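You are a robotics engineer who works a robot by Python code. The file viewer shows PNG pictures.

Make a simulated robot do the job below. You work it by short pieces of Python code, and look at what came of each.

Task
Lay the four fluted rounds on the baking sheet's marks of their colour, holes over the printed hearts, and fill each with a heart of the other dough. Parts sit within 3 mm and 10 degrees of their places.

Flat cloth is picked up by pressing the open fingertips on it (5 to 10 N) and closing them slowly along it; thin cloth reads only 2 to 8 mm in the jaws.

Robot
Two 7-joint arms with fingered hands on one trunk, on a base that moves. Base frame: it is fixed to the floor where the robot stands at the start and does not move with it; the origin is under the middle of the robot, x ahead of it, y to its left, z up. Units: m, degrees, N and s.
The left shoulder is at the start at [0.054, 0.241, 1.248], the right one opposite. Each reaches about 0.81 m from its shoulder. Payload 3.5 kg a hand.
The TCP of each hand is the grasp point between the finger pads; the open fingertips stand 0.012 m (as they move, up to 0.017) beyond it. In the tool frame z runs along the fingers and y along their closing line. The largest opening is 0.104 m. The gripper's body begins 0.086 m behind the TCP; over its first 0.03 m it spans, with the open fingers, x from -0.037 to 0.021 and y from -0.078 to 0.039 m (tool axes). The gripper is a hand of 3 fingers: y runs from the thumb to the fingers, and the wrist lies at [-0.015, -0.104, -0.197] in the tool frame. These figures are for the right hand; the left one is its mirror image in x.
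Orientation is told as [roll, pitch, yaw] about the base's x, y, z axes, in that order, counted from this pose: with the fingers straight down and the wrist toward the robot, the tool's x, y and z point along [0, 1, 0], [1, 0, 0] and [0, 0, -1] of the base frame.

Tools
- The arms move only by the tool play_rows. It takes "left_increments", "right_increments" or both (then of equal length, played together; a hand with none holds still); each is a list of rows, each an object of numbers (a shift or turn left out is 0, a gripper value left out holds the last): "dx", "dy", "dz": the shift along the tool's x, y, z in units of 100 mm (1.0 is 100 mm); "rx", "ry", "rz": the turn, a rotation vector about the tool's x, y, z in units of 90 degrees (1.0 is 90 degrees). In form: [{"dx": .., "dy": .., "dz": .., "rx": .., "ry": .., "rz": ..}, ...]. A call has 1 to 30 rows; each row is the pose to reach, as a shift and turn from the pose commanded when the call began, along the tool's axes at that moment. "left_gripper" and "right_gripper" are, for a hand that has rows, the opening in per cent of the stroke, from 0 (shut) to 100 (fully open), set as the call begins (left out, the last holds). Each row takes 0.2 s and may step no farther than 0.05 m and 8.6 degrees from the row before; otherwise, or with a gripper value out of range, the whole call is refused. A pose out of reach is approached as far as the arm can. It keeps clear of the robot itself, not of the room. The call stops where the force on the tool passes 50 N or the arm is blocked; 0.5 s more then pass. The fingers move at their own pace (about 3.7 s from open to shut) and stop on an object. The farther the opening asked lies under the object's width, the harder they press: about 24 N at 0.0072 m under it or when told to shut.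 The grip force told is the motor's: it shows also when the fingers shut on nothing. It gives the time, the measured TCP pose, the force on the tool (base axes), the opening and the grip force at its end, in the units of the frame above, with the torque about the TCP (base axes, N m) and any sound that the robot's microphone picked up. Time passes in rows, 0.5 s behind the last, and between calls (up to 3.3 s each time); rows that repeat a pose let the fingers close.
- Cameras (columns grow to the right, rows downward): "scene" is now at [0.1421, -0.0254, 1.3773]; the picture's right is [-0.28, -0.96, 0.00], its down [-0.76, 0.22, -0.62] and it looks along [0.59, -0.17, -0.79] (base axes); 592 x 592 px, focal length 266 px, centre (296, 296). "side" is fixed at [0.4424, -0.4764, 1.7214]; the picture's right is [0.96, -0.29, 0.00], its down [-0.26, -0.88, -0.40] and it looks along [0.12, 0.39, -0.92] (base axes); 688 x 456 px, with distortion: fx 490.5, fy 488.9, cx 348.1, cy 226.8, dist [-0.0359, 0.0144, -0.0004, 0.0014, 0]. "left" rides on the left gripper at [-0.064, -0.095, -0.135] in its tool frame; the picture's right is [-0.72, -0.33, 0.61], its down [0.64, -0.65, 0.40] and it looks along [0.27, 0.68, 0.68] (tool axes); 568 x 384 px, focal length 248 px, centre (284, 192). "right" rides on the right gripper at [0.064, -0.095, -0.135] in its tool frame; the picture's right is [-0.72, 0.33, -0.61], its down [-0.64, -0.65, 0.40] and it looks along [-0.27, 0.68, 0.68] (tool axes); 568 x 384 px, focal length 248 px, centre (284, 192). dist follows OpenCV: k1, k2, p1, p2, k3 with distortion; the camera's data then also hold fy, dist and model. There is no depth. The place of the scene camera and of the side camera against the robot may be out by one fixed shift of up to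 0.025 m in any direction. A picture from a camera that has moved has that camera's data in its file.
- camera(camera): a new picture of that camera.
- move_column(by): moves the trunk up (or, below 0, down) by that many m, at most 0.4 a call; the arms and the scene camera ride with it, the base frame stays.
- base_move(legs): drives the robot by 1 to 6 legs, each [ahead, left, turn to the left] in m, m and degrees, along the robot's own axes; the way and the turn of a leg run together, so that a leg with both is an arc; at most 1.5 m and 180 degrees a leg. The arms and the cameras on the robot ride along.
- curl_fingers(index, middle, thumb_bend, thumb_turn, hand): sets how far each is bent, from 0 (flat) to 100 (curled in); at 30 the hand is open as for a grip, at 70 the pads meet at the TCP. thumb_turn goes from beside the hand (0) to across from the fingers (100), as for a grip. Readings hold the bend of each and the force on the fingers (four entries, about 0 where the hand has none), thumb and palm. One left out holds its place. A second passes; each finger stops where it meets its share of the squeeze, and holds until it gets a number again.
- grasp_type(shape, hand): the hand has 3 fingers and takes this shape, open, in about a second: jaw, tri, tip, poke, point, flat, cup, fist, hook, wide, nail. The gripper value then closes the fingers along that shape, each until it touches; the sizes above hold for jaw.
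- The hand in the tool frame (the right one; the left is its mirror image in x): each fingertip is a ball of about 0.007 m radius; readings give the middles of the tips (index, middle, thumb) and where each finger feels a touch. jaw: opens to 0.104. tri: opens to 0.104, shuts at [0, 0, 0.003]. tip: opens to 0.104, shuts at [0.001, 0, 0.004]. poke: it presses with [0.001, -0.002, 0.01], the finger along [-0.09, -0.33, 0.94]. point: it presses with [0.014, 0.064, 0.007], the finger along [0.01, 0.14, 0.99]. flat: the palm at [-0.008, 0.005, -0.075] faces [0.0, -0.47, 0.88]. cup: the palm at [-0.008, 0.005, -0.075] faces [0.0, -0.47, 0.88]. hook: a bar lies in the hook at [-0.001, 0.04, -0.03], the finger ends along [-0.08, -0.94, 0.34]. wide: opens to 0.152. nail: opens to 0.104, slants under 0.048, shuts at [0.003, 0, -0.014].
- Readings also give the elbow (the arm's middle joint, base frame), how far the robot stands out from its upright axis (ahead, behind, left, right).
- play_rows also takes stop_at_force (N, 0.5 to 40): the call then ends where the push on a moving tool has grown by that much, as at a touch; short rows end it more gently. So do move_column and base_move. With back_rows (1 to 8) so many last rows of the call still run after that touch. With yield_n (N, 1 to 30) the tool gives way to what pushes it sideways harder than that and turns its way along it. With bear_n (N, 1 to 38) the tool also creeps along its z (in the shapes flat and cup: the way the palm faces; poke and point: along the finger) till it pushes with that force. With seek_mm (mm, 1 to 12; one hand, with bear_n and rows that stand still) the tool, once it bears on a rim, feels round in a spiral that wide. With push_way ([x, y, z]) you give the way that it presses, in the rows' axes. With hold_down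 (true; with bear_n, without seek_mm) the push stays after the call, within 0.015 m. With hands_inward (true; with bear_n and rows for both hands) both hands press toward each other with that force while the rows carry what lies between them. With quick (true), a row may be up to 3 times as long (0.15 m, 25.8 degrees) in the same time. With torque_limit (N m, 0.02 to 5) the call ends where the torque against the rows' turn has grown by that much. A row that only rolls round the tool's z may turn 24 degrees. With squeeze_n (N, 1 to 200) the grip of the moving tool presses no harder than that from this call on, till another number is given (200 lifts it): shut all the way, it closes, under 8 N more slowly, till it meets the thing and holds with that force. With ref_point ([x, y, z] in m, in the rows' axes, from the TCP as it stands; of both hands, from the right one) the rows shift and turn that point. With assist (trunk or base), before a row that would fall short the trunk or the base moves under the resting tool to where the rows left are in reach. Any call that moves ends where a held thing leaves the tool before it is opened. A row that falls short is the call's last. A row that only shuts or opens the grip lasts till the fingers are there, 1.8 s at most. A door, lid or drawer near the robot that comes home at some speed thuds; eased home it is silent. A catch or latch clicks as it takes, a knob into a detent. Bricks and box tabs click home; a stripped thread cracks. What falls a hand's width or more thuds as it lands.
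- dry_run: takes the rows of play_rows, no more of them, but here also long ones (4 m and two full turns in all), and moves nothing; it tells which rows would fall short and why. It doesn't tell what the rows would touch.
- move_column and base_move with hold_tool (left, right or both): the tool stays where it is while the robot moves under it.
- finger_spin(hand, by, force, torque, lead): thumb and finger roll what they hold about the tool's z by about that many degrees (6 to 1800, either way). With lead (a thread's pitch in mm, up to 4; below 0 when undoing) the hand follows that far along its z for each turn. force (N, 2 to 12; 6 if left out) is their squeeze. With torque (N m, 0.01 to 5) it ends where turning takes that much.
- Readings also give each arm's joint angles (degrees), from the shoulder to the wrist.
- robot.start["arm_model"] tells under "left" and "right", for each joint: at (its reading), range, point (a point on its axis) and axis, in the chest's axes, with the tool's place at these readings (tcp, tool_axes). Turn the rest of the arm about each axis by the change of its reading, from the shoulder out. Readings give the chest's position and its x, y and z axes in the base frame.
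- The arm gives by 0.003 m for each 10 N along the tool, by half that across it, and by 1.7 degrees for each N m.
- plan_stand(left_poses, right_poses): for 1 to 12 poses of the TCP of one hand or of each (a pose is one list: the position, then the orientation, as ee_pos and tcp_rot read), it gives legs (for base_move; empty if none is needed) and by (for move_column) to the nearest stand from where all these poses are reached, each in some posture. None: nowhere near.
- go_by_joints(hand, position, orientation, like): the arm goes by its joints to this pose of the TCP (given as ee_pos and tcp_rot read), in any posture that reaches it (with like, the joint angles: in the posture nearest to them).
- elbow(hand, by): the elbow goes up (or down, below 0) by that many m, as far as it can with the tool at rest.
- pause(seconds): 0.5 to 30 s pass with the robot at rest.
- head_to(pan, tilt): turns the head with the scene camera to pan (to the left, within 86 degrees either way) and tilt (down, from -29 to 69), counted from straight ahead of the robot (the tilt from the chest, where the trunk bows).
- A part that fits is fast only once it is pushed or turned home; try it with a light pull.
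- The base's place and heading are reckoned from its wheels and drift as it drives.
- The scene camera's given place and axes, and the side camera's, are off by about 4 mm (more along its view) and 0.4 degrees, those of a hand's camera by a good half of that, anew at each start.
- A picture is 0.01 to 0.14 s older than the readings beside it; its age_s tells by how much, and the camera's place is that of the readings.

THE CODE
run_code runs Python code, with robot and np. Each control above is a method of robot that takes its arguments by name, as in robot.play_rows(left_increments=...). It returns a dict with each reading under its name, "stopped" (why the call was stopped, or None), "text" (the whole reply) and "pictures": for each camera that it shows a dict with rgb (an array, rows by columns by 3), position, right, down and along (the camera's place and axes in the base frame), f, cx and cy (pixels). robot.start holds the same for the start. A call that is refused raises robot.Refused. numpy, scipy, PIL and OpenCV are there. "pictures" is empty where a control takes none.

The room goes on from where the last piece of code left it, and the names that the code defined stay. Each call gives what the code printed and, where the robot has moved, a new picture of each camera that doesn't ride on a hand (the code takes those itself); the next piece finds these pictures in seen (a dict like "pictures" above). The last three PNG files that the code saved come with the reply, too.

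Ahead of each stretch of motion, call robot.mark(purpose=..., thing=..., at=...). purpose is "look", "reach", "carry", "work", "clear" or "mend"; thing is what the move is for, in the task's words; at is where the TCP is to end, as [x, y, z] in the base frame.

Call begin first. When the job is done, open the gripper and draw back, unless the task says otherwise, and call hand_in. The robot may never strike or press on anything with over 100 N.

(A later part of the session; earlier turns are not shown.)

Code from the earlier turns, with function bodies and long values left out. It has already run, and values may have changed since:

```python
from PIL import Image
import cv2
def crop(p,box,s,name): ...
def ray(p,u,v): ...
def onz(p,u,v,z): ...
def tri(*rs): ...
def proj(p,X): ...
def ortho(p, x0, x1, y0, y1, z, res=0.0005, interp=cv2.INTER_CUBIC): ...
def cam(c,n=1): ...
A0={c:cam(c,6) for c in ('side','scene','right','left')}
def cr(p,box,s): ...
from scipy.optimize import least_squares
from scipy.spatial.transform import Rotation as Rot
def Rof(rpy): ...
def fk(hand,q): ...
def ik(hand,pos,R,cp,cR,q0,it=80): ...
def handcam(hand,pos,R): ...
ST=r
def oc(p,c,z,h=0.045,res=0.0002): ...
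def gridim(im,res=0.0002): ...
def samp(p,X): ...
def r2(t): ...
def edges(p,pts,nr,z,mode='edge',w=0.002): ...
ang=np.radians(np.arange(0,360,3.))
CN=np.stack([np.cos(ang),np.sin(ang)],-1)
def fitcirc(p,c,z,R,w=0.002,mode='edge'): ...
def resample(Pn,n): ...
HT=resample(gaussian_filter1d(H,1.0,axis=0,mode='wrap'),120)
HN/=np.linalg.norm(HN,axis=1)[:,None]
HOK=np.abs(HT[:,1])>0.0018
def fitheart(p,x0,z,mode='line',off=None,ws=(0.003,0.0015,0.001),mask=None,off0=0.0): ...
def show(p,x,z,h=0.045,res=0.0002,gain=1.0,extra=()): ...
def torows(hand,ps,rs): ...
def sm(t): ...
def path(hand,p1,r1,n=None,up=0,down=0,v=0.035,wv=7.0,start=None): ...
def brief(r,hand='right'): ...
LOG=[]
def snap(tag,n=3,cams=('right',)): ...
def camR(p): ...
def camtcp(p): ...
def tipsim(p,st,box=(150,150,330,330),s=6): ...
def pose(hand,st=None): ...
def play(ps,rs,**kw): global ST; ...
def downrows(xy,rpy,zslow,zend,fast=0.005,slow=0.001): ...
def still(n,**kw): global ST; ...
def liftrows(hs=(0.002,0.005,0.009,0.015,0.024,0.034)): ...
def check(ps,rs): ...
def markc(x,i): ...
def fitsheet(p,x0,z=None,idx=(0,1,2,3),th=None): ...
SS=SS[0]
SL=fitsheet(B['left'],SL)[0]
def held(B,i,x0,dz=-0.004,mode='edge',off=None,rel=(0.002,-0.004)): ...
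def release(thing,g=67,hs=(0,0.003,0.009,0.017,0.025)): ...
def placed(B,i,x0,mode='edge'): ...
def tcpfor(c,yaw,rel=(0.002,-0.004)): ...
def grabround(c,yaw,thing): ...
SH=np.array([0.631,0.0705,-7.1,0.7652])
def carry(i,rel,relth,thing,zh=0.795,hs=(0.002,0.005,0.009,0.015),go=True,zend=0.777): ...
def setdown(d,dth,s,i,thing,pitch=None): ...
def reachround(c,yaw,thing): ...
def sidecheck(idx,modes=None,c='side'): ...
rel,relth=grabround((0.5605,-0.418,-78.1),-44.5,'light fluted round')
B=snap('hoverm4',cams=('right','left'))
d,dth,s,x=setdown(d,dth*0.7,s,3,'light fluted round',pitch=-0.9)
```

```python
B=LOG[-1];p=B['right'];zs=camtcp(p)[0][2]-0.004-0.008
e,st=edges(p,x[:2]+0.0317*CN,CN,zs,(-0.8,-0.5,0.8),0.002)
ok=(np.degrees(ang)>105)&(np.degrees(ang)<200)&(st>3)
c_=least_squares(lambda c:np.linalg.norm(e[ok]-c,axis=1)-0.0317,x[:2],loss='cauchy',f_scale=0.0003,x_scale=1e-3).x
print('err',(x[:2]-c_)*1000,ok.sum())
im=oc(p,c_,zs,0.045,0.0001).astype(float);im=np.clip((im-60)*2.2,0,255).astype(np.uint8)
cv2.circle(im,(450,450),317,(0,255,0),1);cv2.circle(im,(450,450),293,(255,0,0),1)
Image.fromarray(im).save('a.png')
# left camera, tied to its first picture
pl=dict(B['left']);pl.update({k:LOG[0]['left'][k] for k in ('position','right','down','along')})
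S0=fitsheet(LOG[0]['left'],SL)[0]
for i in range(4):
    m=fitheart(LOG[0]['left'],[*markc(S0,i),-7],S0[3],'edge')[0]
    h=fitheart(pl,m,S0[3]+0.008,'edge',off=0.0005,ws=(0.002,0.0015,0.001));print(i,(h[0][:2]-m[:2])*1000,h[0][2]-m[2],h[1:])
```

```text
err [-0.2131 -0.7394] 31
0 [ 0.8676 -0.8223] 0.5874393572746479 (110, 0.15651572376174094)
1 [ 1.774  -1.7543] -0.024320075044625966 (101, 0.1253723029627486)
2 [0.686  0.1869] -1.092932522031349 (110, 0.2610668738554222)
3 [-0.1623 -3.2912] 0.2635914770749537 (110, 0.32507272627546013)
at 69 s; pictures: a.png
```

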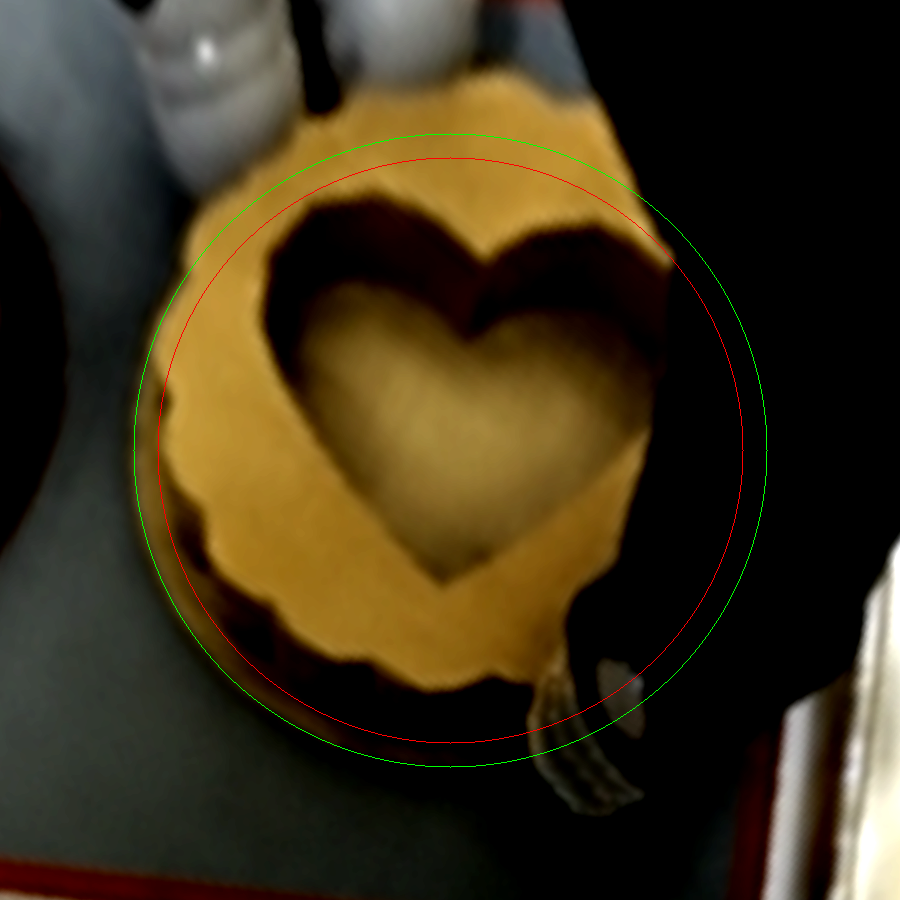

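```python
release('light fluted round',g=65)
B=snap('relm4',cams=('right','left'))
HREL=(0.002,-0.0043)
def topedge(p,c,z,ws=(0.003,0.002,0.001,0.0008),off=None):
    return fitheart(p,c,z,'edge',ws=ws,off=off,off0=-0.0002)
def reachheart(c,thing,dy=3,zh=0.812):
    yaw=c[2]+dy;xy=tcpfor(c,yaw,HREL)
    ps,rs=path('right',[*xy,zh],[0,-1.0,yaw],up=0.045,down=0.035,wv=7.5);print(len(ps),xy)
    assert check(ps,rs)
    robot.mark(purpose='reach',thing=thing,at=[*xy,0.791])
    play(ps,rs,right_gripper=47)
    B=snap('hoverH');Image.fromarray(tipsim(B['right'],ST)).save('a.png')
    x=topedge(B['right'],c,0.785);print(x)
    Image.fromarray(show(B['right'],x[0],0.785,h=0.035,res=0.0001,gain=1.5)).save('c.png');return x[0]
c=reachheart((0.5753,-0.3262,27.2),'dark heart')
sidecheck((0,1,2,3))
```

```text
t 70.7 stopped None
{'ee_pos': [0.6018, -0.1391, 0.8013], 'tcp_rot': [-0.1, -1.2, 27.3], 'ft_force': [0.5, -0.3, -0.3], 'gripper_width': 0.0657, 'grasp_force': 0.1, 'finger forces': [0.1, 0.1, 0.0, 0.0, 0.0, 0.0], 'fingertips': [[0.0064, 0.0408, 0.0039], [-0.011, 0.0401, 0.0036], [-0.0002, -0.0422, 0.0032]], 'joint angles': [20.6, 35.5, -36.3, 127.2, 22.7, -74.9, 23.4]} chest [0.2383, 0.0011, 1.1705]
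  > right joints allow a turn about the tool's z of: [80.0, -220.0]
camTCP [ 0.6029 -0.1393  0.8013] [-0.0417 -0.9959 27.2786]
9 [ 0.5714 -0.3235]
t 72.8 stopped None
{'ee_pos': [0.5714, -0.3235, 0.8126], 'tcp_rot': [-0.1, -1.0, 30.3], 'ft_force': [0.3, -0.8, 0.5], 'gripper_width': 0.049, 'grasp_force': 0.0, 'finger forces': [0.0, 0.0, 0.0, 0.1, 0.0, 0.1], 'fingertips': [[0.007, 0.0313, 0.0045], [-0.0115, 0.0316, 0.0048], [0.0, -0.032, 0.0035]], 'joint angles': [-12.1, 74.3, -5.0, 125.7, 56.0, -40.3, 9.3]} chest [0.2383, 0.001, 1.1705]
  > right joints allow a turn about the tool's z of: [90.0, -200.0]
camTCP [ 0.5725 -0.3222  0.8145] [-0.0182 -1.0931 30.3586]
(array([ 0.5763, -0.3262, 26.5853, -0.0003]), 97, 0.13033265128211213)
0 err mm [0.1665 0.2893] deg 0.25 off 0.4 (110, 0.15018669290525163)
1 err mm [ 1.0784 -0.6773] deg -0.34 off 0.57 (99, 0.1482046689449697)
2 err mm [-0.1531  1.8517] deg -1.38 off 0.56 (110, 0.1605828272642831)
3 err mm [-0.8814 -0.3683] deg 0.07 off 0.58 (110, 0.09622567469469576)
at 73 s; pictures: scene, side, a.png, c.png, b.png
```

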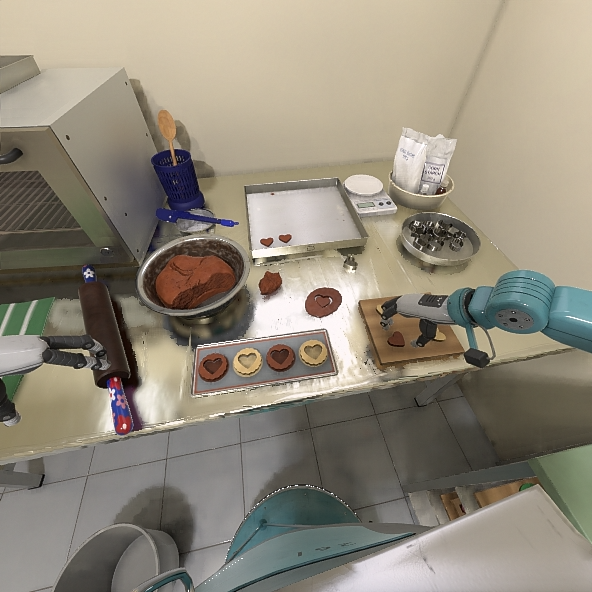

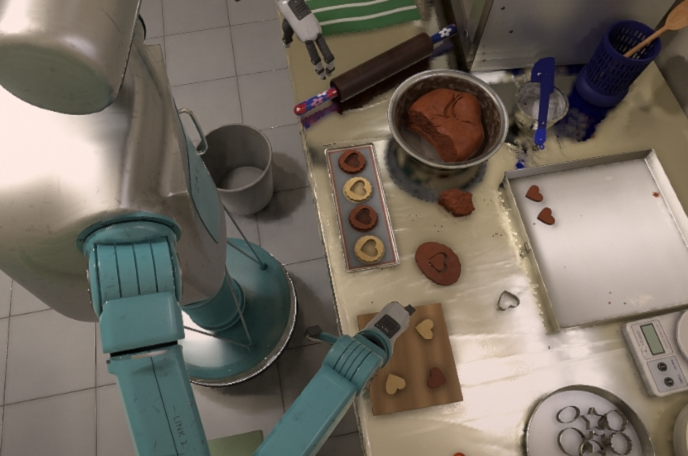

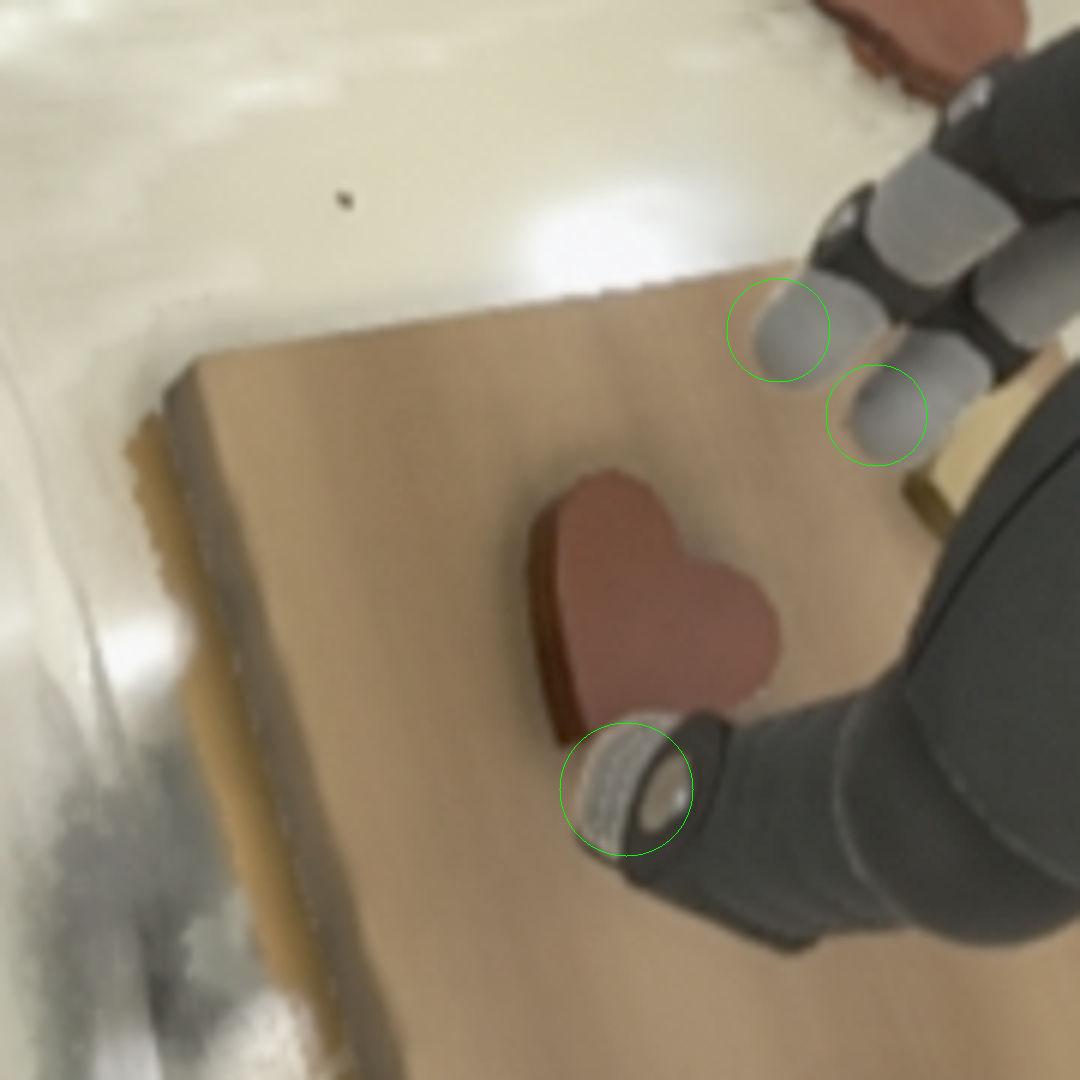

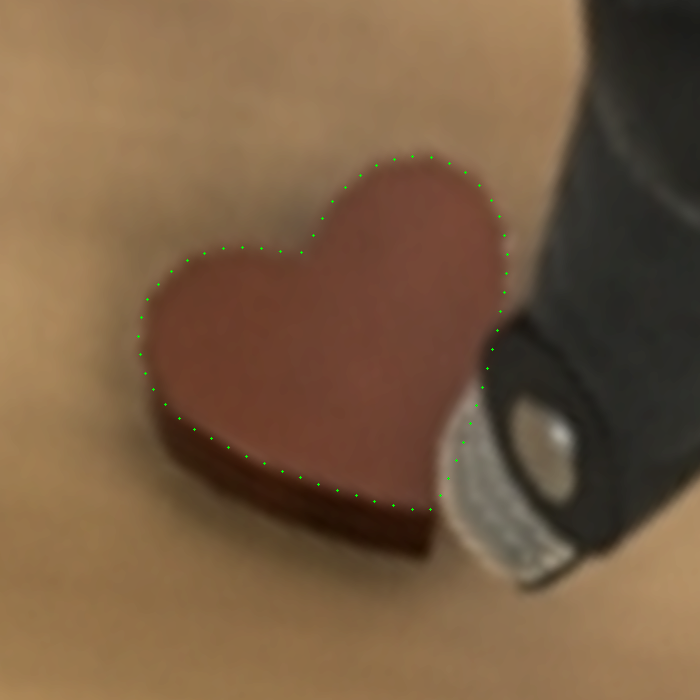

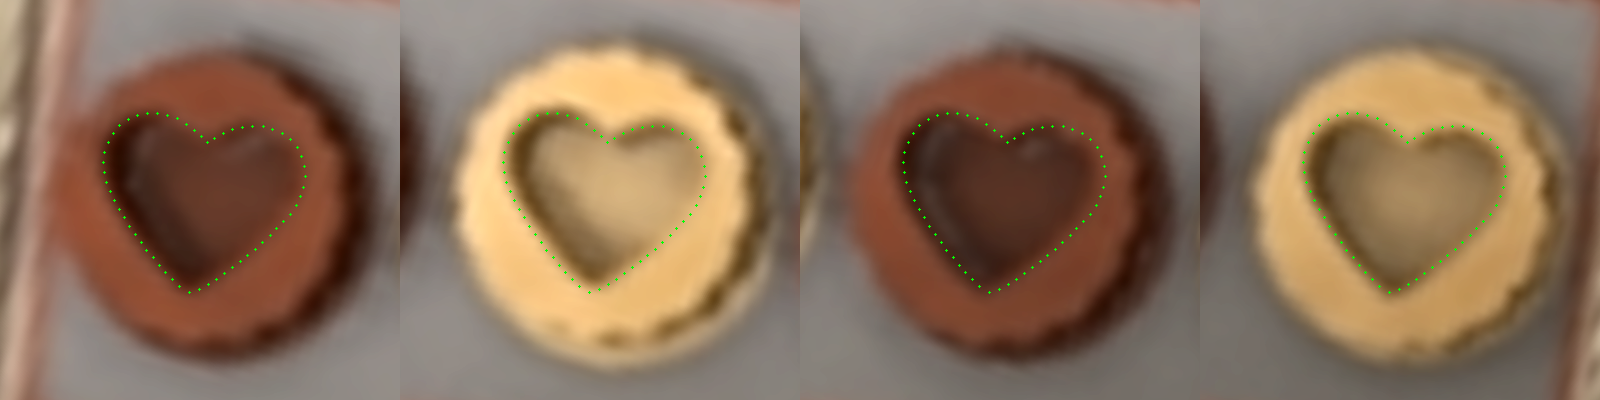

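```python
def touchheart(c,thing,dy=3):
    yaw=c[2]+dy;xy=tcpfor(c,yaw,HREL)
    robot.mark(purpose='reach',thing=thing,at=[*xy,0.791])
    play(*downrows(xy,[0,-0.8,yaw],0.794,0.785),stop_at_force=2.5)
    assert ST['stopped'] and pose('right')[0][2]<0.794
    B=snap('touchH',5);Image.fromarray(tipsim(B['right'],ST)).save('a.png')
    t,rr=pose('right');x=topedge(B['right'],c,t[2]-0.0045)
    rel=r2(-rr[2])@(x[0][:2]-t[:2]);print(x,'rel',rel,x[0][2]-rr[2]);return x[0]
c=touchheart((0.5757,-0.3262,26.8),'dark heart')
```

```text
t 75.7 stopped stopped in row 12 (right hand): the force on the tool changed by as much as was asked; the commanded pose now lies on the row's line, as far along as the tool got
{'ee_pos': [0.57, -0.3244, 0.7895], 'tcp_rot': [-0.1, -0.9, 29.8], 'ft_force': [-0.3, 0.2, 0.1], 'gripper_width': 0.0489, 'grasp_force': 0.1, 'finger forces': [0.1, 0.1, 0.0, 0.1, 0.7, 0.0], 'fingertips': [[0.007, 0.0313, 0.0045], [-0.0115, 0.0316, 0.0048], [0.0, -0.032, 0.0035]], 'joint angles': [-10.3, 70.6, -8.9, 122.8, 53.2, -39.6, 7.5]} chest [0.2382, 0.0011, 1.1705]
  > right_touch: [-, -, [0.0038, -0.0357, 0.013]]
  > right joints allow a turn about the tool's z of: [120.0, -200.0]
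  > stopped in row 12 (right hand): the force on the tool changed by as much as was asked; the commanded pose now lies on the row's line, as far along as the tool got
camTCP [ 0.5721 -0.325   0.7889] [-0.2117 -0.8723 29.8202]
(array([ 0.5772, -0.3275, 26.7399, -0.0002]), 106, 0.1447567790191913) rel [ 0.0032 -0.0048] -3.0802979556186365
at 76 s; pictures: scene, side, a.png
```

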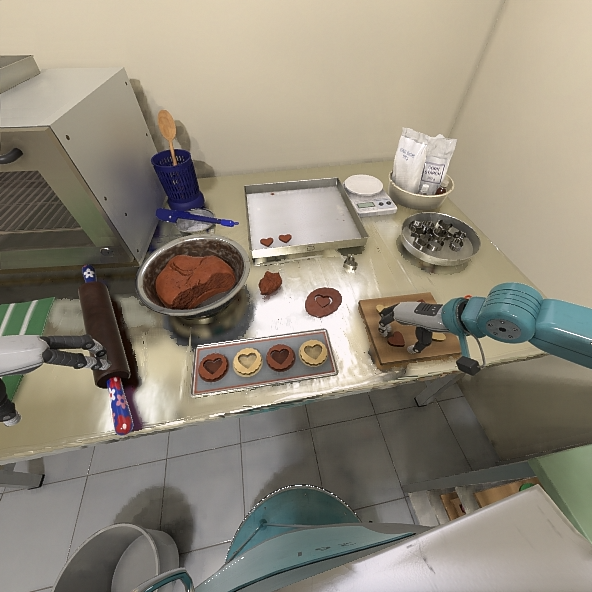

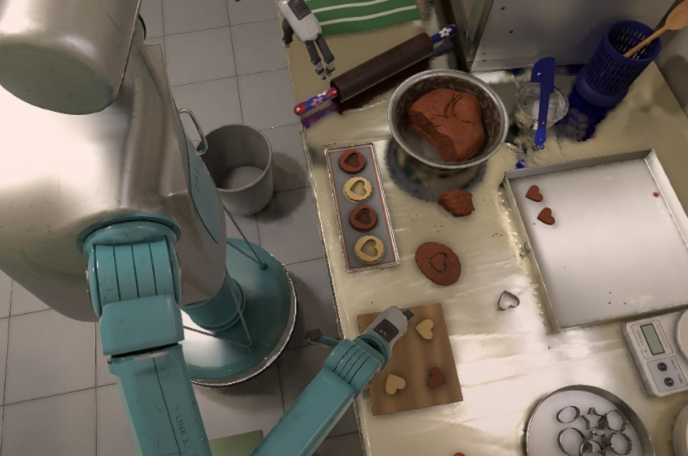

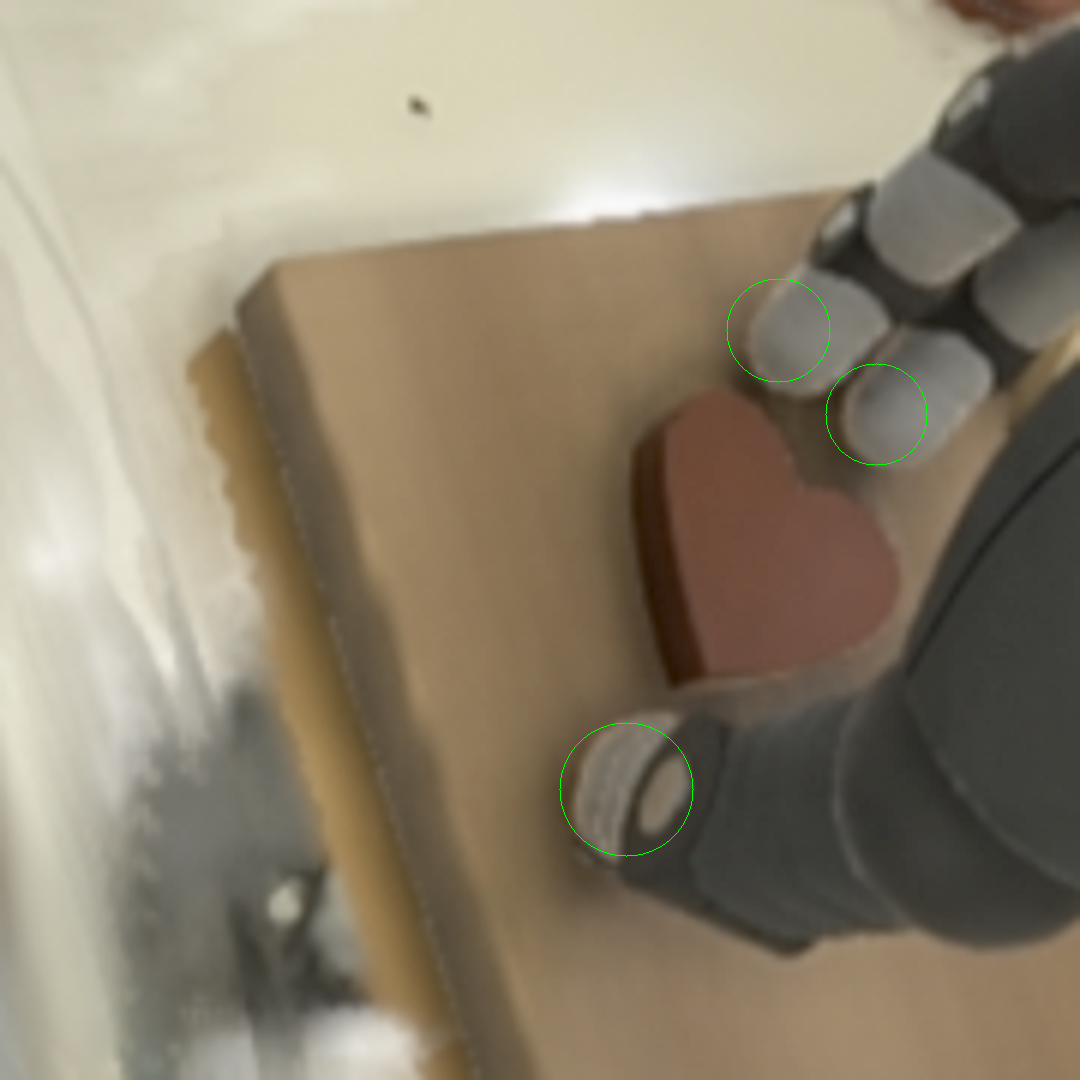

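```python
def gripheart(c,up=0.002):
    t,rr=pose('right');xy=tcpfor(c,rr[2],HREL)
    play([np.r_[xy,t[2]+up]]*5,[rr]*5,right_gripper=18,squeeze_n=3.5)
    B=snap('gripH',5);Image.fromarray(tipsim(B['right'],ST)).save('a.png')
    t,rr=pose('right');x=topedge(B['right'],[*(t[:2]+r2(rr[2])@np.array(HREL)),c[2]],t[2]-0.0045-up)
    Image.fromarray(show(B['right'],x[0],t[2]-0.0045-up,h=0.035,res=0.0001,gain=1.5)).save('c.png')
    rel=r2(-rr[2])@(x[0][:2]-t[:2]);print(x,'rel',rel,x[0][2]-rr[2]);return rel,x[0][2]-rr[2]
rel,relth=gripheart(c)
```

```text
t 77.1 stopped None
{'ee_pos': [0.5725, -0.3252, 0.7903], 'tcp_rot': [-0.1, -1.0, 29.8], 'ft_force': [-0.5, -0.3, 0.8], 'gripper_width': 0.0306, 'grasp_force': 3.3, 'finger forces': [1.5, 1.3, 0.1, 0.1, 3.0, 0.0], 'fingertips': [[0.0055, 0.0211, 0.0039], [-0.0105, 0.0224, 0.0042], [-0.0005, -0.0244, 0.0024]], 'joint angles': [-9.9, 70.7, -8.9, 122.8, 53.6, -39.8, 7.4]} chest [0.2383, 0.0011, 1.1705]
  > left_mean force: [-0.03, -0.55, 0.0]
  > right_mean force: [0.26, -0.13, 0.42]
  > right_touch: [[0.0079, 0.0161, 0.0048], [-0.01, 0.017, 0.0044], [-0.0016, -0.0182, 0.0051]]
  > right joints allow a turn about the tool's z of: [120.0, -200.0]
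camTCP [ 0.5718 -0.3235  0.7915] [-0.2206 -1.0168 29.8541]
(array([ 0.576 , -0.3257, 29.967 , -0.0002]), 99, 0.19055715719800007) rel [ 0.0026 -0.004 ] 0.11290932238622986
at 77 s; pictures: scene, side, a.png, c.png
```

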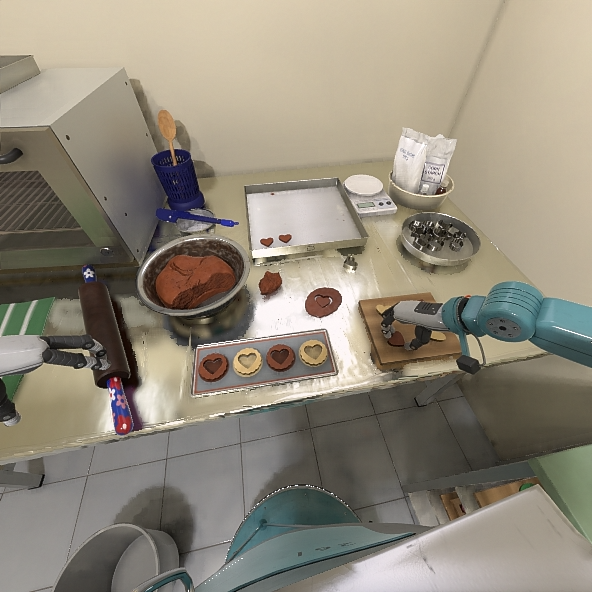

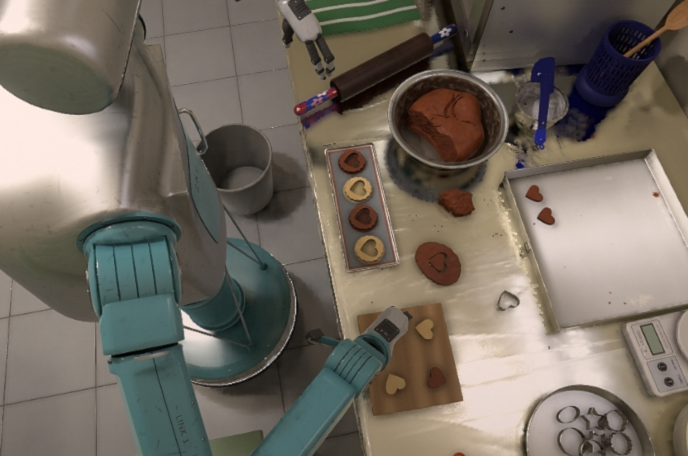

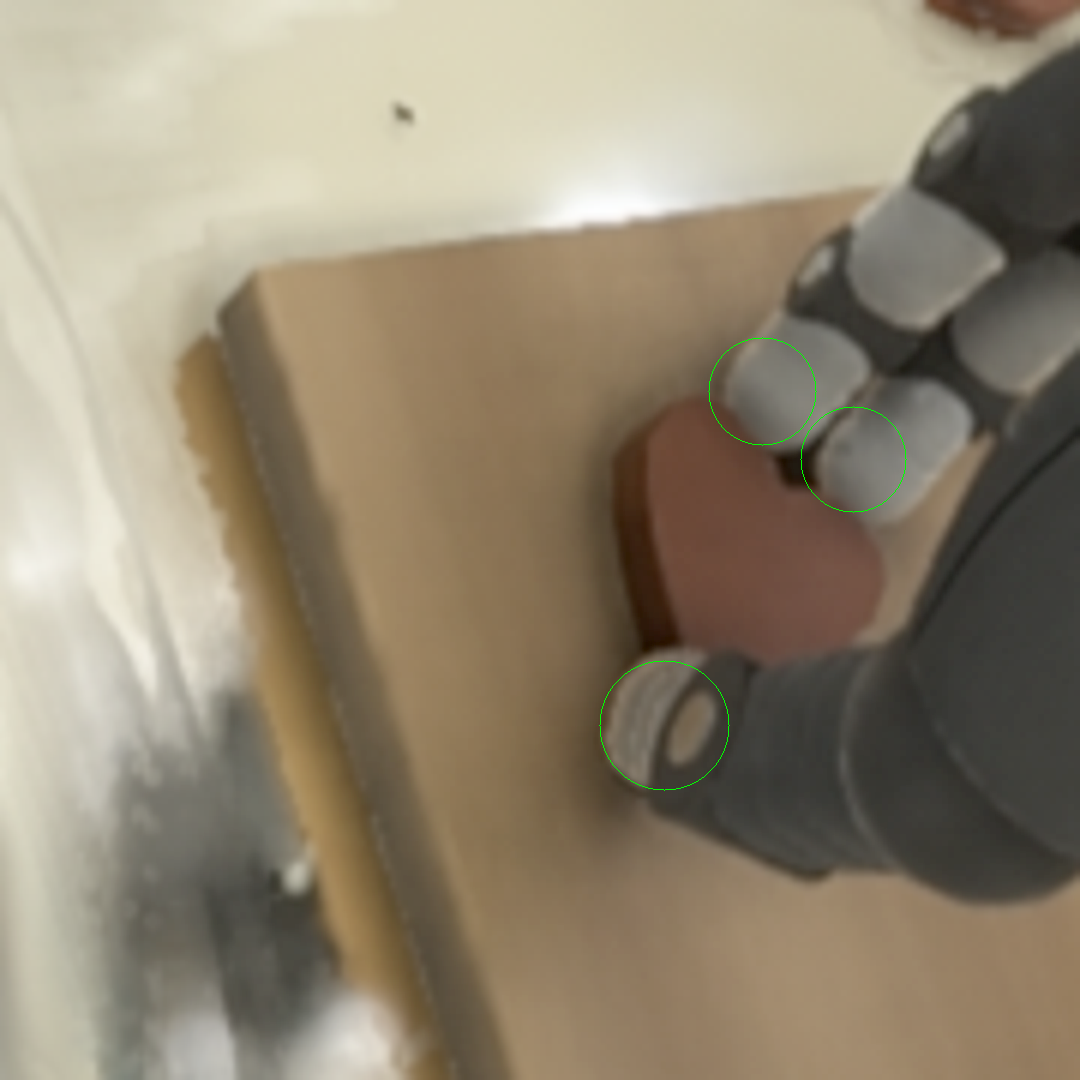

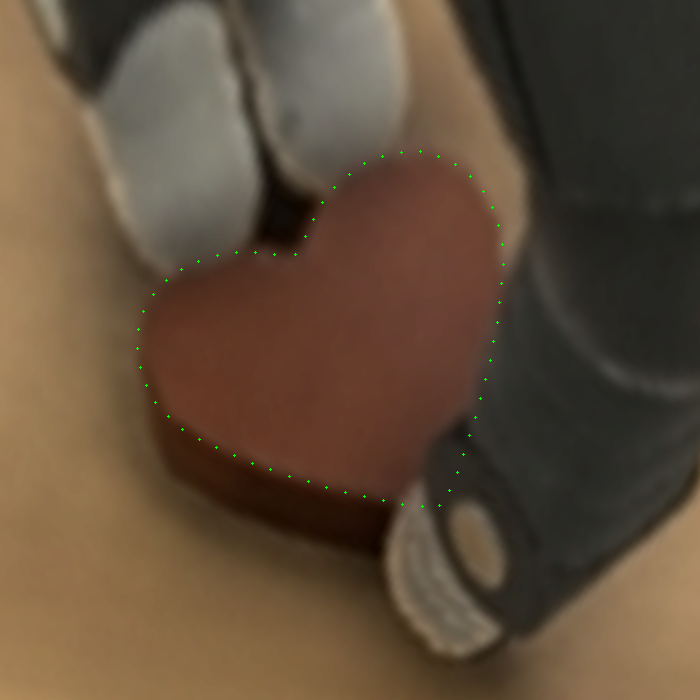

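```python
SH=np.array([0.6318,0.0700,-7.1,0.7648])
carry(1,rel,relth,'dark heart',zh=0.804,hs=(0.003,0.008),zend=0.786)
B=snap('hoverHm2',5,cams=('right','left','side'));Image.fromarray(tipsim(B['right'],ST)).save('a.png');crop(B['left'],(290,60,400,170),8,'b.png');crop(B['side'],(320,150,400,230),10,'c.png')
```

```text
16 [0.6209 0.0036] -7.2129093223862295
t 80.6 stopped None
{'ee_pos': [0.6216, 0.0017, 0.8024], 'tcp_rot': [-0.4, -0.6, -7.4], 'ft_force': [-0.1, 0.0, 1.3], 'gripper_width': 0.03, 'grasp_force': 3.5, 'finger forces': [1.5, 1.2, 0.0, 0.0, 2.5, 0.0], 'fingertips': [[0.0055, 0.0211, 0.0039], [-0.0105, 0.0224, 0.0042], [-0.0005, -0.0244, 0.0024]], 'joint angles': [30.1, 0.5, -53.7, 107.0, -16.0, -100.3, 56.2]} chest [0.2385, 0.0011, 1.1702]
  > right_touch: [[0.0072, 0.0153, 0.005], [-0.0108, 0.016, 0.0051], [-0.0009, -0.0185, 0.0059]]
  > right joints allow a turn about the tool's z of: [20.0, -240.0]
camTCP [0.6242 0.0033 0.8029] [-0.4181 -0.5094 -7.3457]
at 81 s; pictures: scene, side, a.png, b.png, c.png
```

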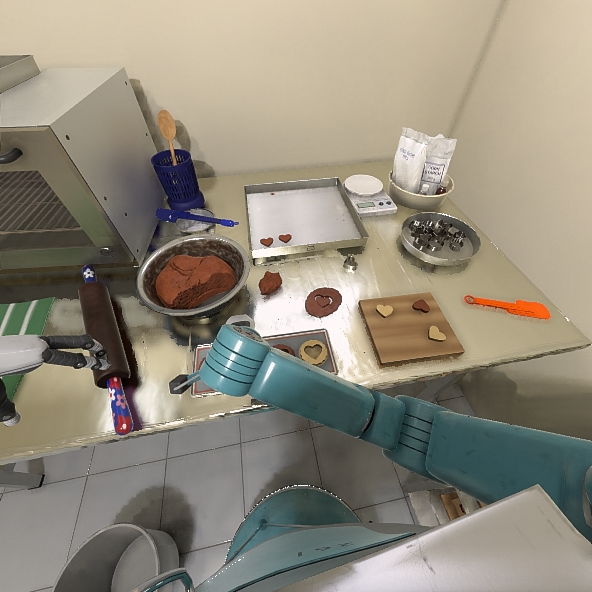

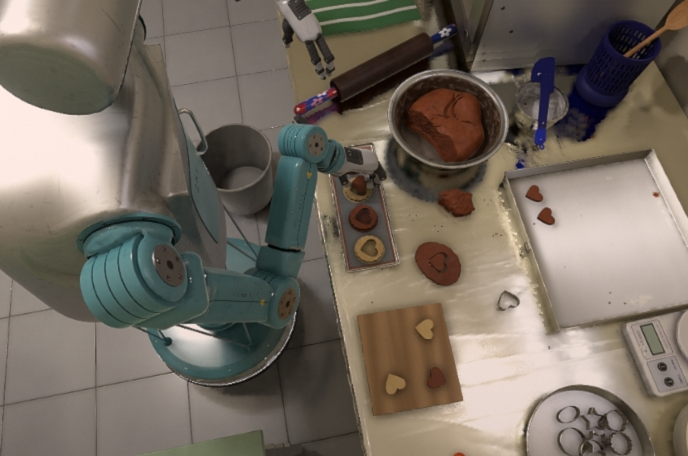

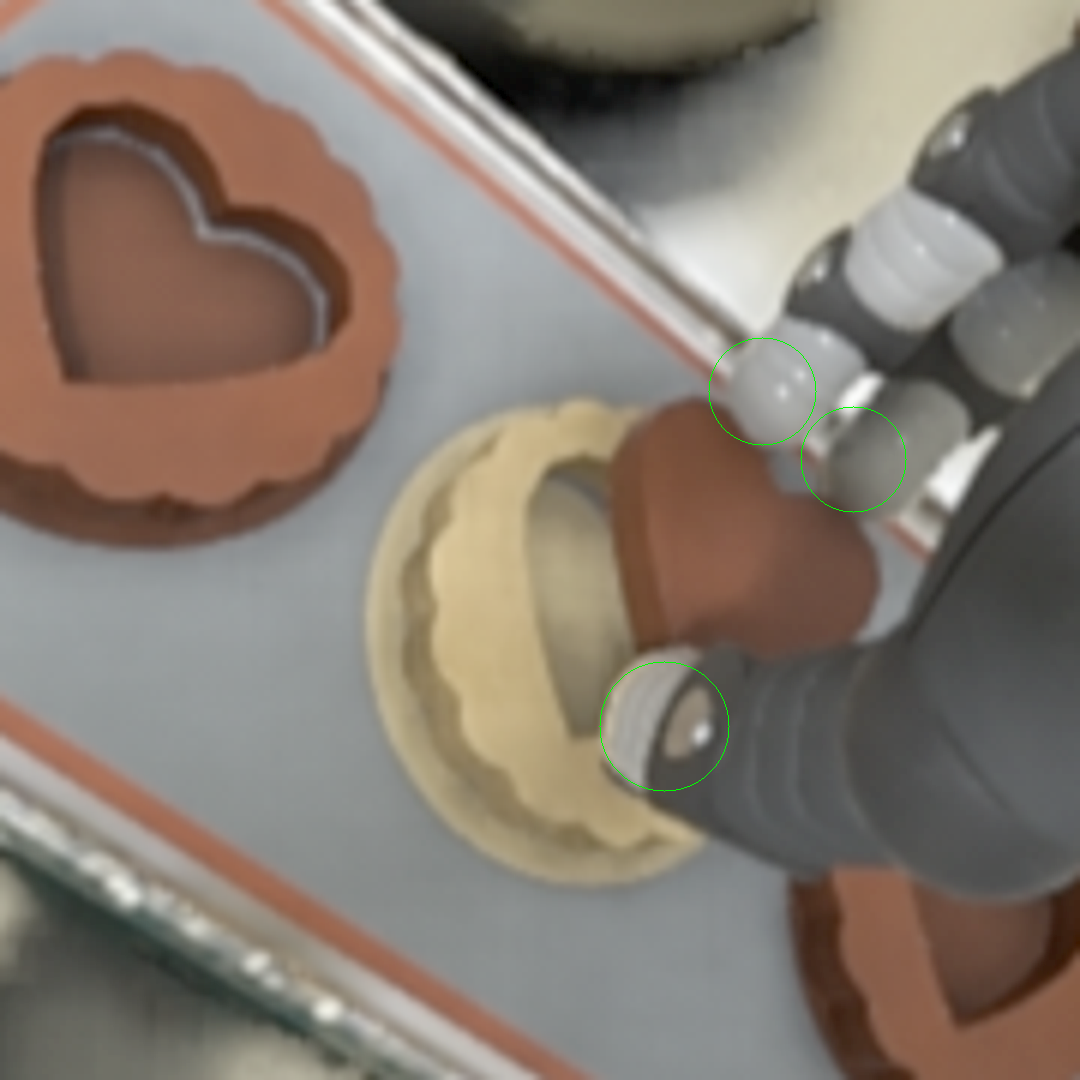

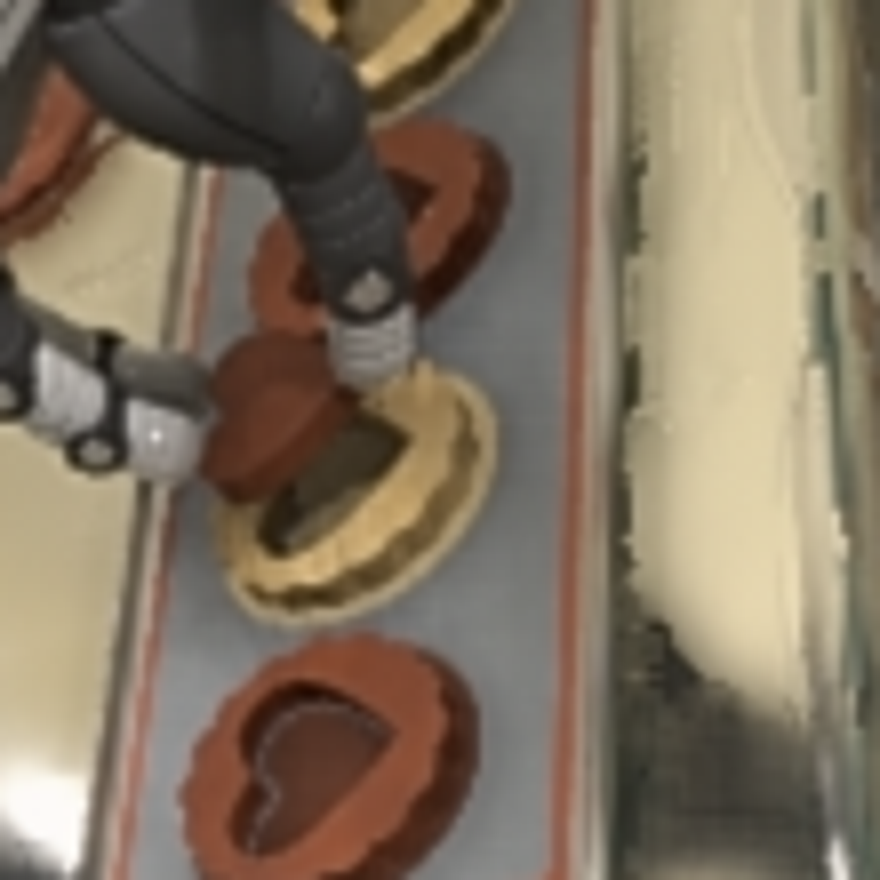

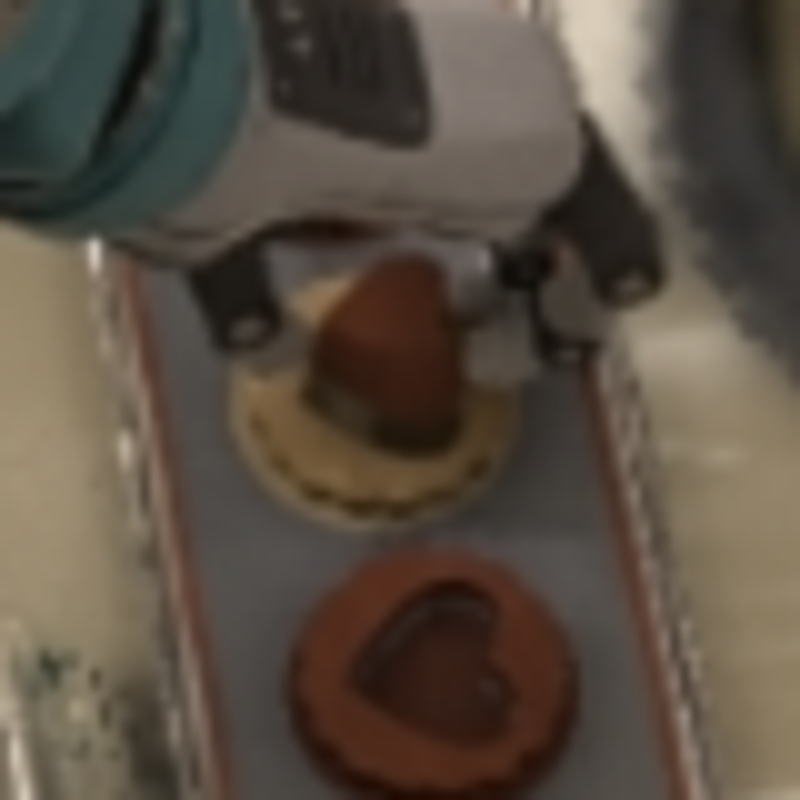

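```python
print([ (i,b['tag']) for i,b in enumerate(LOG)])
L={}
for i,b in enumerate(LOG): L[b['tag']]=b
# flute outline from a clean picture
p=L['relm1']['right'];zt=0.7657+0.0085;x=fitheart(p,[0.6324,0.0709,-6.5],zt,'edge',ws=(0.002,0.001,0.0008),off0=0.0005)[0]
a=np.arange(-70,85,1.);n_=np.stack([np.cos(np.radians(a+x[2])),np.sin(np.radians(a+x[2]))],-1)
e,st=edges(p,x[:2]+0.0285*n_,n_,zt,'edge',0.002);rr_=np.linalg.norm(e-x[:2],axis=1)
s_=least_squares(lambda v:v[0]+v[1]*np.abs(np.cos(np.radians(8*(a-v[2]))))-rr_,[0.028,0.0013,0],loss='cauchy',f_scale=0.0002,x_scale=[1e-3,1e-3,1]);print('flute',s_.x*[1000,1000,1],np.median(abs(s_.fun)))
FL=s_.x
fa=np.arange(0,360,2.25);fr=FL[0]+FL[1]*np.abs(np.cos(np.radians(8*fa)));FT=fr[:,None]*np.stack([np.cos(np.radians(fa)),np.sin(np.radians(fa))],-1)
tg=np.roll(FT,-1,0)-np.roll(FT,1,0);FN=np.stack([tg[:,1],-tg[:,0]],-1);FN/=np.linalg.norm(FN,axis=1)[:,None]
# heart thickness
p=L['touchH']['right'];t,rr=camtcp(p);zt=t[2]-0.0045;x=topedge(p,[0.5772,-0.3275,26.7],zt)[0];print(x*[1,1,1,1000])
nr=HN@r2(x[2]).T;pts=x[:2]+HT@r2(x[2]).T+x[3]*nr;v=p['position'][:2]-pts;v/=np.linalg.norm(v,axis=1)[:,None];m=((v*nr).sum(1)>0.8)&HOK
for T in (0.007,0.0075,0.008,0.0085):
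    e,st=edges(p,pts[m],nr[m],zt-T,'edge',0.002);print(T,np.median(((e-pts[m])*nr[m]).sum(1))*1000)
e,st=edges(p,pts[m],nr[m],zt,'edge',0.002);print('top',np.median(((e-pts[m])*nr[m]).sum(1))*1000)
for c in ('right','left','side'):
    q=B[c]
    s0={'right':SH,'left':SL,'side':SS}[c]
    for i in (0,1):
        X=np.array([[*(markc(s0,i)+[-0.012,0.02]),s0[3]+0.008],[*(markc(s0,i)+[-0.04,0.0]),s0[3]]]);print(c,i,samp(q,X).round().tolist())
```

```text
[(0, 'hoverD1'), (1, 'touchD1'), (2, 'gripD1'), (3, 'liftD1'), (4, 'hoverm1'), (5, 'setm1'), (6, 'relm1'), (7, 'hoverD2'), (8, 'grip'), (9, 'hoverm3'), (10, 'set'), (11, 'relm3'), (12, 'hover'), (13, 'grip'), (14, 'hoverm2'), (15, 'set'), (16, 'relm2'), (17, 'hover'), (18, 'grip'), (19, 'hoverm4'), (20, 'set'), (21, 'relm4'), (22, 'hoverH'), (23, 'touchH'), (24, 'gripH'), (25, 'hoverHm2')]
flute [27.4731  1.6396 -0.1275] 0.00010645392466518758
[ 0.5772 -0.3275 26.7335 -0.1856]
0.007 0.5999999999999868
0.0075 0.24999999999995393
0.008 -0.10000000000001856
0.0085 -0.4749999999999943
top -0.04999999999994943
right 0 [[119.0, 69.0, 48.0], [112.0, 117.0, 118.0]]
right 1 [[160.0, 137.0, 91.0], [93.0, 97.0, 97.0]]
left 0 [[138.0, 79.0, 55.0], [128.0, 128.0, 127.0]]
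left 1 [[200.0, 169.0, 116.0], [108.0, 108.0, 105.0]]
side 0 [[63.0, 76.0, 73.0], [54.0, 69.0, 65.0]]
side 1 [[88.0, 72.0, 57.0], [79.0, 75.0, 71.0]]
at 81 s; pictures: none, as the robot has not moved
```

```python
TH=0.008;ZT=SH[3]+TH;HO=0.00055;HE=-0.0002
RD=np.array([[*(markc(SH,i)+np.array(e[:2])/1000),-7.1+e[2]] for i,e in enumerate([(0.2,0.2,0.4),(1.1,-0.8,0),(-0.1,1.6,-0.7),(-0.7,-0.5,-0.2)])])
def cls(v):
    v=np.nan_to_num(v);s=v.sum(-1)+1e-6;c=(v[...,0]-v[...,2])/s;g=(v[...,1]-v[...,2])/(v[...,0]-v[...,2]+1e-6)
    return np.where(c<0.09,2,np.where(g<0.45,0,1))   # 0 dark,1 light,2 grey
def adj(p,v):
    q=dict(p);M=Rot.from_rotvec(v[3:6]).as_matrix()
    q['position']=p['position']+v[:3]
    for k in ('right','down','along'): q[k]=M@p[k]
    return q
def place(x,pts,nr): R=r2(x[2]);return np.array(x[:2])+pts@R.T,nr@R.T
def Z(pts,z): return np.c_[pts,np.full(len(pts),z) if np.isscalar(z) else z]
def tocam(p,X): return (X-p['position'])@np.linalg.inv(camR(p)).T
def back(p,dc,z):
    d=dc@camR(p).T;return p['position'][:2]+d[:,:2]*((z-p['position'][2])/d[:,2])[:,None]
def gather(p,x,mp,mn,z,w,inside,outside,facing=None,d=0.0013):
    pts,nr=place(x,mp,mn);e,st=edges(p,pts,nr,z,'edge',max(w+0.0004,0.0014))
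    ok=(st>3)&(np.linalg.norm(e-pts,axis=1)<w)
    ok&=np.isin(cls(samp(p,Z(e-d*nr,z))),inside)&np.isin(cls(samp(p,Z(e+d*nr,z))),outside)
    if facing is not None:
        v=p['position'][:2]-pts;f=(v*nr).sum(1)/(p['position'][2]-z)*TH
        ok&={'far':f<0.0002,'near':f>0.0025,'both':(f<0.0002)|(f>0.0025),'sil':f>=0.0002}[facing]
    if 'occ' in p:
        uv=np.clip(proj(p,Z(e,z)).astype(int),0,np.array(p['occ'].shape[::-1])-1);ok&=p['occ'][uv[:,1],uv[:,0]]==0
    return dict(mp=mp[ok],mn=mn[ok],z=z,dc=tocam(p,Z(e[ok],z)))
def resid(p,g,x,z=None):
    pts,nr=place(x,g['mp'],g['mn']);return ((back(p,g['dc'],g['z'] if z is None else z)-pts)*nr).sum(1)
FILLED=set()
def gatherall(p,RD,w):
    G_=[]
    for i in range(4):
        c=i%2
        G_.append((i,gather(p,RD[i],(HT+HO*HN)[HOK],-HN[HOK],ZT,w,[c],[c,2],'both'))) if i not in FILLED else None
        G_.append((i,gather(p,RD[i],FT,FN,ZT,w,[c],[2],'far')))
        G_.append((i,gather(p,RD[i],FT,FN,ZT,w,[c],[c],'near')))
        G_.append((-1-i,gather(p,[*markc(SH,i),0],0.0317*CN,CN,SH[3],w,[c],[2],'near')))
    return G_
def rall(p,G_,RD): return np.concatenate([resid(p,g,RD[i] if i>=0 else [*markc(SH,-1-i),0]) for i,g in G_])
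def coarse(p,v0,rng=0.004):
    best=None
    P_=[];N_=[]
    for i in range(4):
        for mp,mn in ((HT[::3]+HO*HN[::3],HN[::3]),(FT[::3],FN[::3])):
            a,b=place(RD[i],mp,mn);P_.append(a);N_.append(b)
    P_=np.vstack(P_);N_=np.vstack(N_)
    for dx in np.arange(-rng,rng+1e-6,0.001):
        for dy in np.arange(-rng,rng+1e-6,0.001):
            v=np.array(v0,float);v[:2]+=[dx,dy];q=adj(p,v)
            sc=np.nansum(np.sqrt(np.linalg.norm(samp(q,Z(P_+0.0007*N_,ZT))-samp(q,Z(P_-0.0007*N_,ZT)),axis=1)))
            if best is None or sc>best[0]: best=(sc,v)
    return best[1]
def register(p,v0=np.zeros(6),rng=0.004,rs=0.25):
    samp(p,np.array([[0.6,0,0.77]]));v=coarse(p,v0,rng);v0=np.array(v0,float)
    for w in (0.0018,0.0012,0.0008):
        G_=gatherall(adj(p,v),RD,w)
        f=lambda u:np.r_[rall(adj(p,u),G_,RD),np.tile((u[3:]-v0[3:])/np.radians(rs)*0.0001,30)]
        s=least_squares(f,v,loss='cauchy',f_scale=0.00025,x_scale=1e-3);v=s.x
    return adj(p,v),v,len(s.fun),np.median(np.abs(s.fun))*1000,G_
def handmask(poly,shape=(384,568)):
    m=np.zeros(shape,np.uint8)
    for P_ in poly: cv2.fillPoly(m,[np.array(P_,np.int32)],1)
    return cv2.dilate(m,np.ones((5,5),np.uint8))
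cv=lambda l:[(150+u/6,150+v/6) for u,v in l]
THUMB=cv([(598,740),(610,680),(650,645),(730,645),(760,655),(900,630),(930,560),(1080,360)])+[(568,200),(568,384),(420,384),(395,262),(345,300),(315,305)]+cv([(800,880),(650,810)])
FING=cv([(722,385),(770,315),(900,130),(1080,20),(1080,400),(960,470),(880,530),(830,490),(770,450)])
OCC=handmask([THUMB]);OCC2=handmask([THUMB,FING])
def ghearts(p,h,c,w):
    x=[h[0],h[1],h[3]];mp=(HT+HE*HN)[HOK];mn=HN[HOK]
    d=0.0013 if p['f']<300 else 0.002
    return [(0,gather(p,x,mp,mn,h[2],w,[c],[1-c,2],'far',d)),(0,gather(p,x,mp,mn,h[2],w,[c],[c],'near',d)),(-TH,gather(p,x,mp,mn,h[2]-TH,w,[c],[1-c,2],'sil',d))]
def fitheld(ps,h0,c,wts=None,z=None,ws=(0.002,0.0013,0.0009)):
    h=np.array(h0,float);wts=wts or [1]*len(ps)
    if z is not None: h[2]=z
    for w in ws:
        GG=[ghearts(p,h,c,w) for p in ps]
        f=lambda u:np.concatenate([wt*resid(p,g,[u[0],u[1],u[3]],(u[2] if z is None else z)+dz) for p,G_,wt in zip(ps,GG,wts) for dz,g in G_])
        s=least_squares(f,h,loss='cauchy',f_scale=0.00025,x_scale=[1e-3,1e-3,1e-3,3]);h=s.x
        if z is not None: h[2]=z
    return h,[[len(g['mp']) for _,g in G_] for G_ in GG],round(np.median(np.abs(s.fun))*1000,3)
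def overlay(p,i,h=None,size=560,half=0.045):
    c=proj(p,[*RD[i][:2],ZT+0.005])[0];d=(np.array([*RD[i][:2],ZT])-p['position'])@p['along'];r=int(half/d*p['f'])
    box=(int(c[0])-r,int(c[1])-r,int(c[0])+r,int(c[1])+r);s=size/(2*r)
    im=np.array(Image.fromarray(p['rgb']).crop(box).resize((size,size),Image.BICUBIC));im=np.clip((im/255.)**0.7*280,0,255).astype(np.uint8)
    items=[(Z(place(RD[i],HT+HO*HN,HN)[0][::2],ZT),(0,200,255)),(Z(place(RD[i],FT,FN)[0][::2],ZT),(0,200,255))]
    if h is not None: items+=[(Z(place([h[0],h[1],h[3]],HT+HE*HN,HN)[0][::2],h[2]),(0,255,0))]
    for X,col in items:
        for u,v in proj(p,X): cv2.circle(im,(int((u-box[0])*s),int((v-box[1])*s)),1,col,-1)
    return im
VS=np.r_[SH[:2]-SS[:2],SH[3]-SS[3],0,0,0];VL=np.r_[SH[:2]-SL[:2],SH[3]-SL[3],0,0,0]
B['right']['occ']=OCC2
pics=[(L['relm4']['right'],np.zeros(6)),(L['hoverm4']['right'],np.zeros(6)),(LOG[20]['right'],np.zeros(6)),(B['right'],np.zeros(6)),(L['relm4']['left'],VL),(B['left'],VL),(B['side'],VS)]
regs=[register(p,v) for p,v in pics]
for r_ in regs: print((r_[1][:3]*1000).round(1),np.degrees(r_[1][3:]).round(2),r_[2],round(r_[3],3))
```

```text
[ 0.7 -0.3 -1.7] [0.14 0.1  0.15] 1112 0.152
[ 0.4  0.9 -0.8] [ 0.04 -0.02  0.1 ] 959 0.157
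[ 0.2 -1.1 -0.7] [0.17 0.09 0.11] 995 0.154
[-0.2 -2.2  0.9] [0.07 0.15 0.13] 790 0.144
[ 6.5 -5.7 -3.2] [0.06 0.13 0.11] 986 0.244
[ 6.4 -5.6 -3.9] [-0.02  0.08  0.11] 786 0.24
[14.4 -6.  -1. ] [ 0.04 -0.04  0.01] 451 0.146
at 81 s; pictures: none, as the robot has not moved
```

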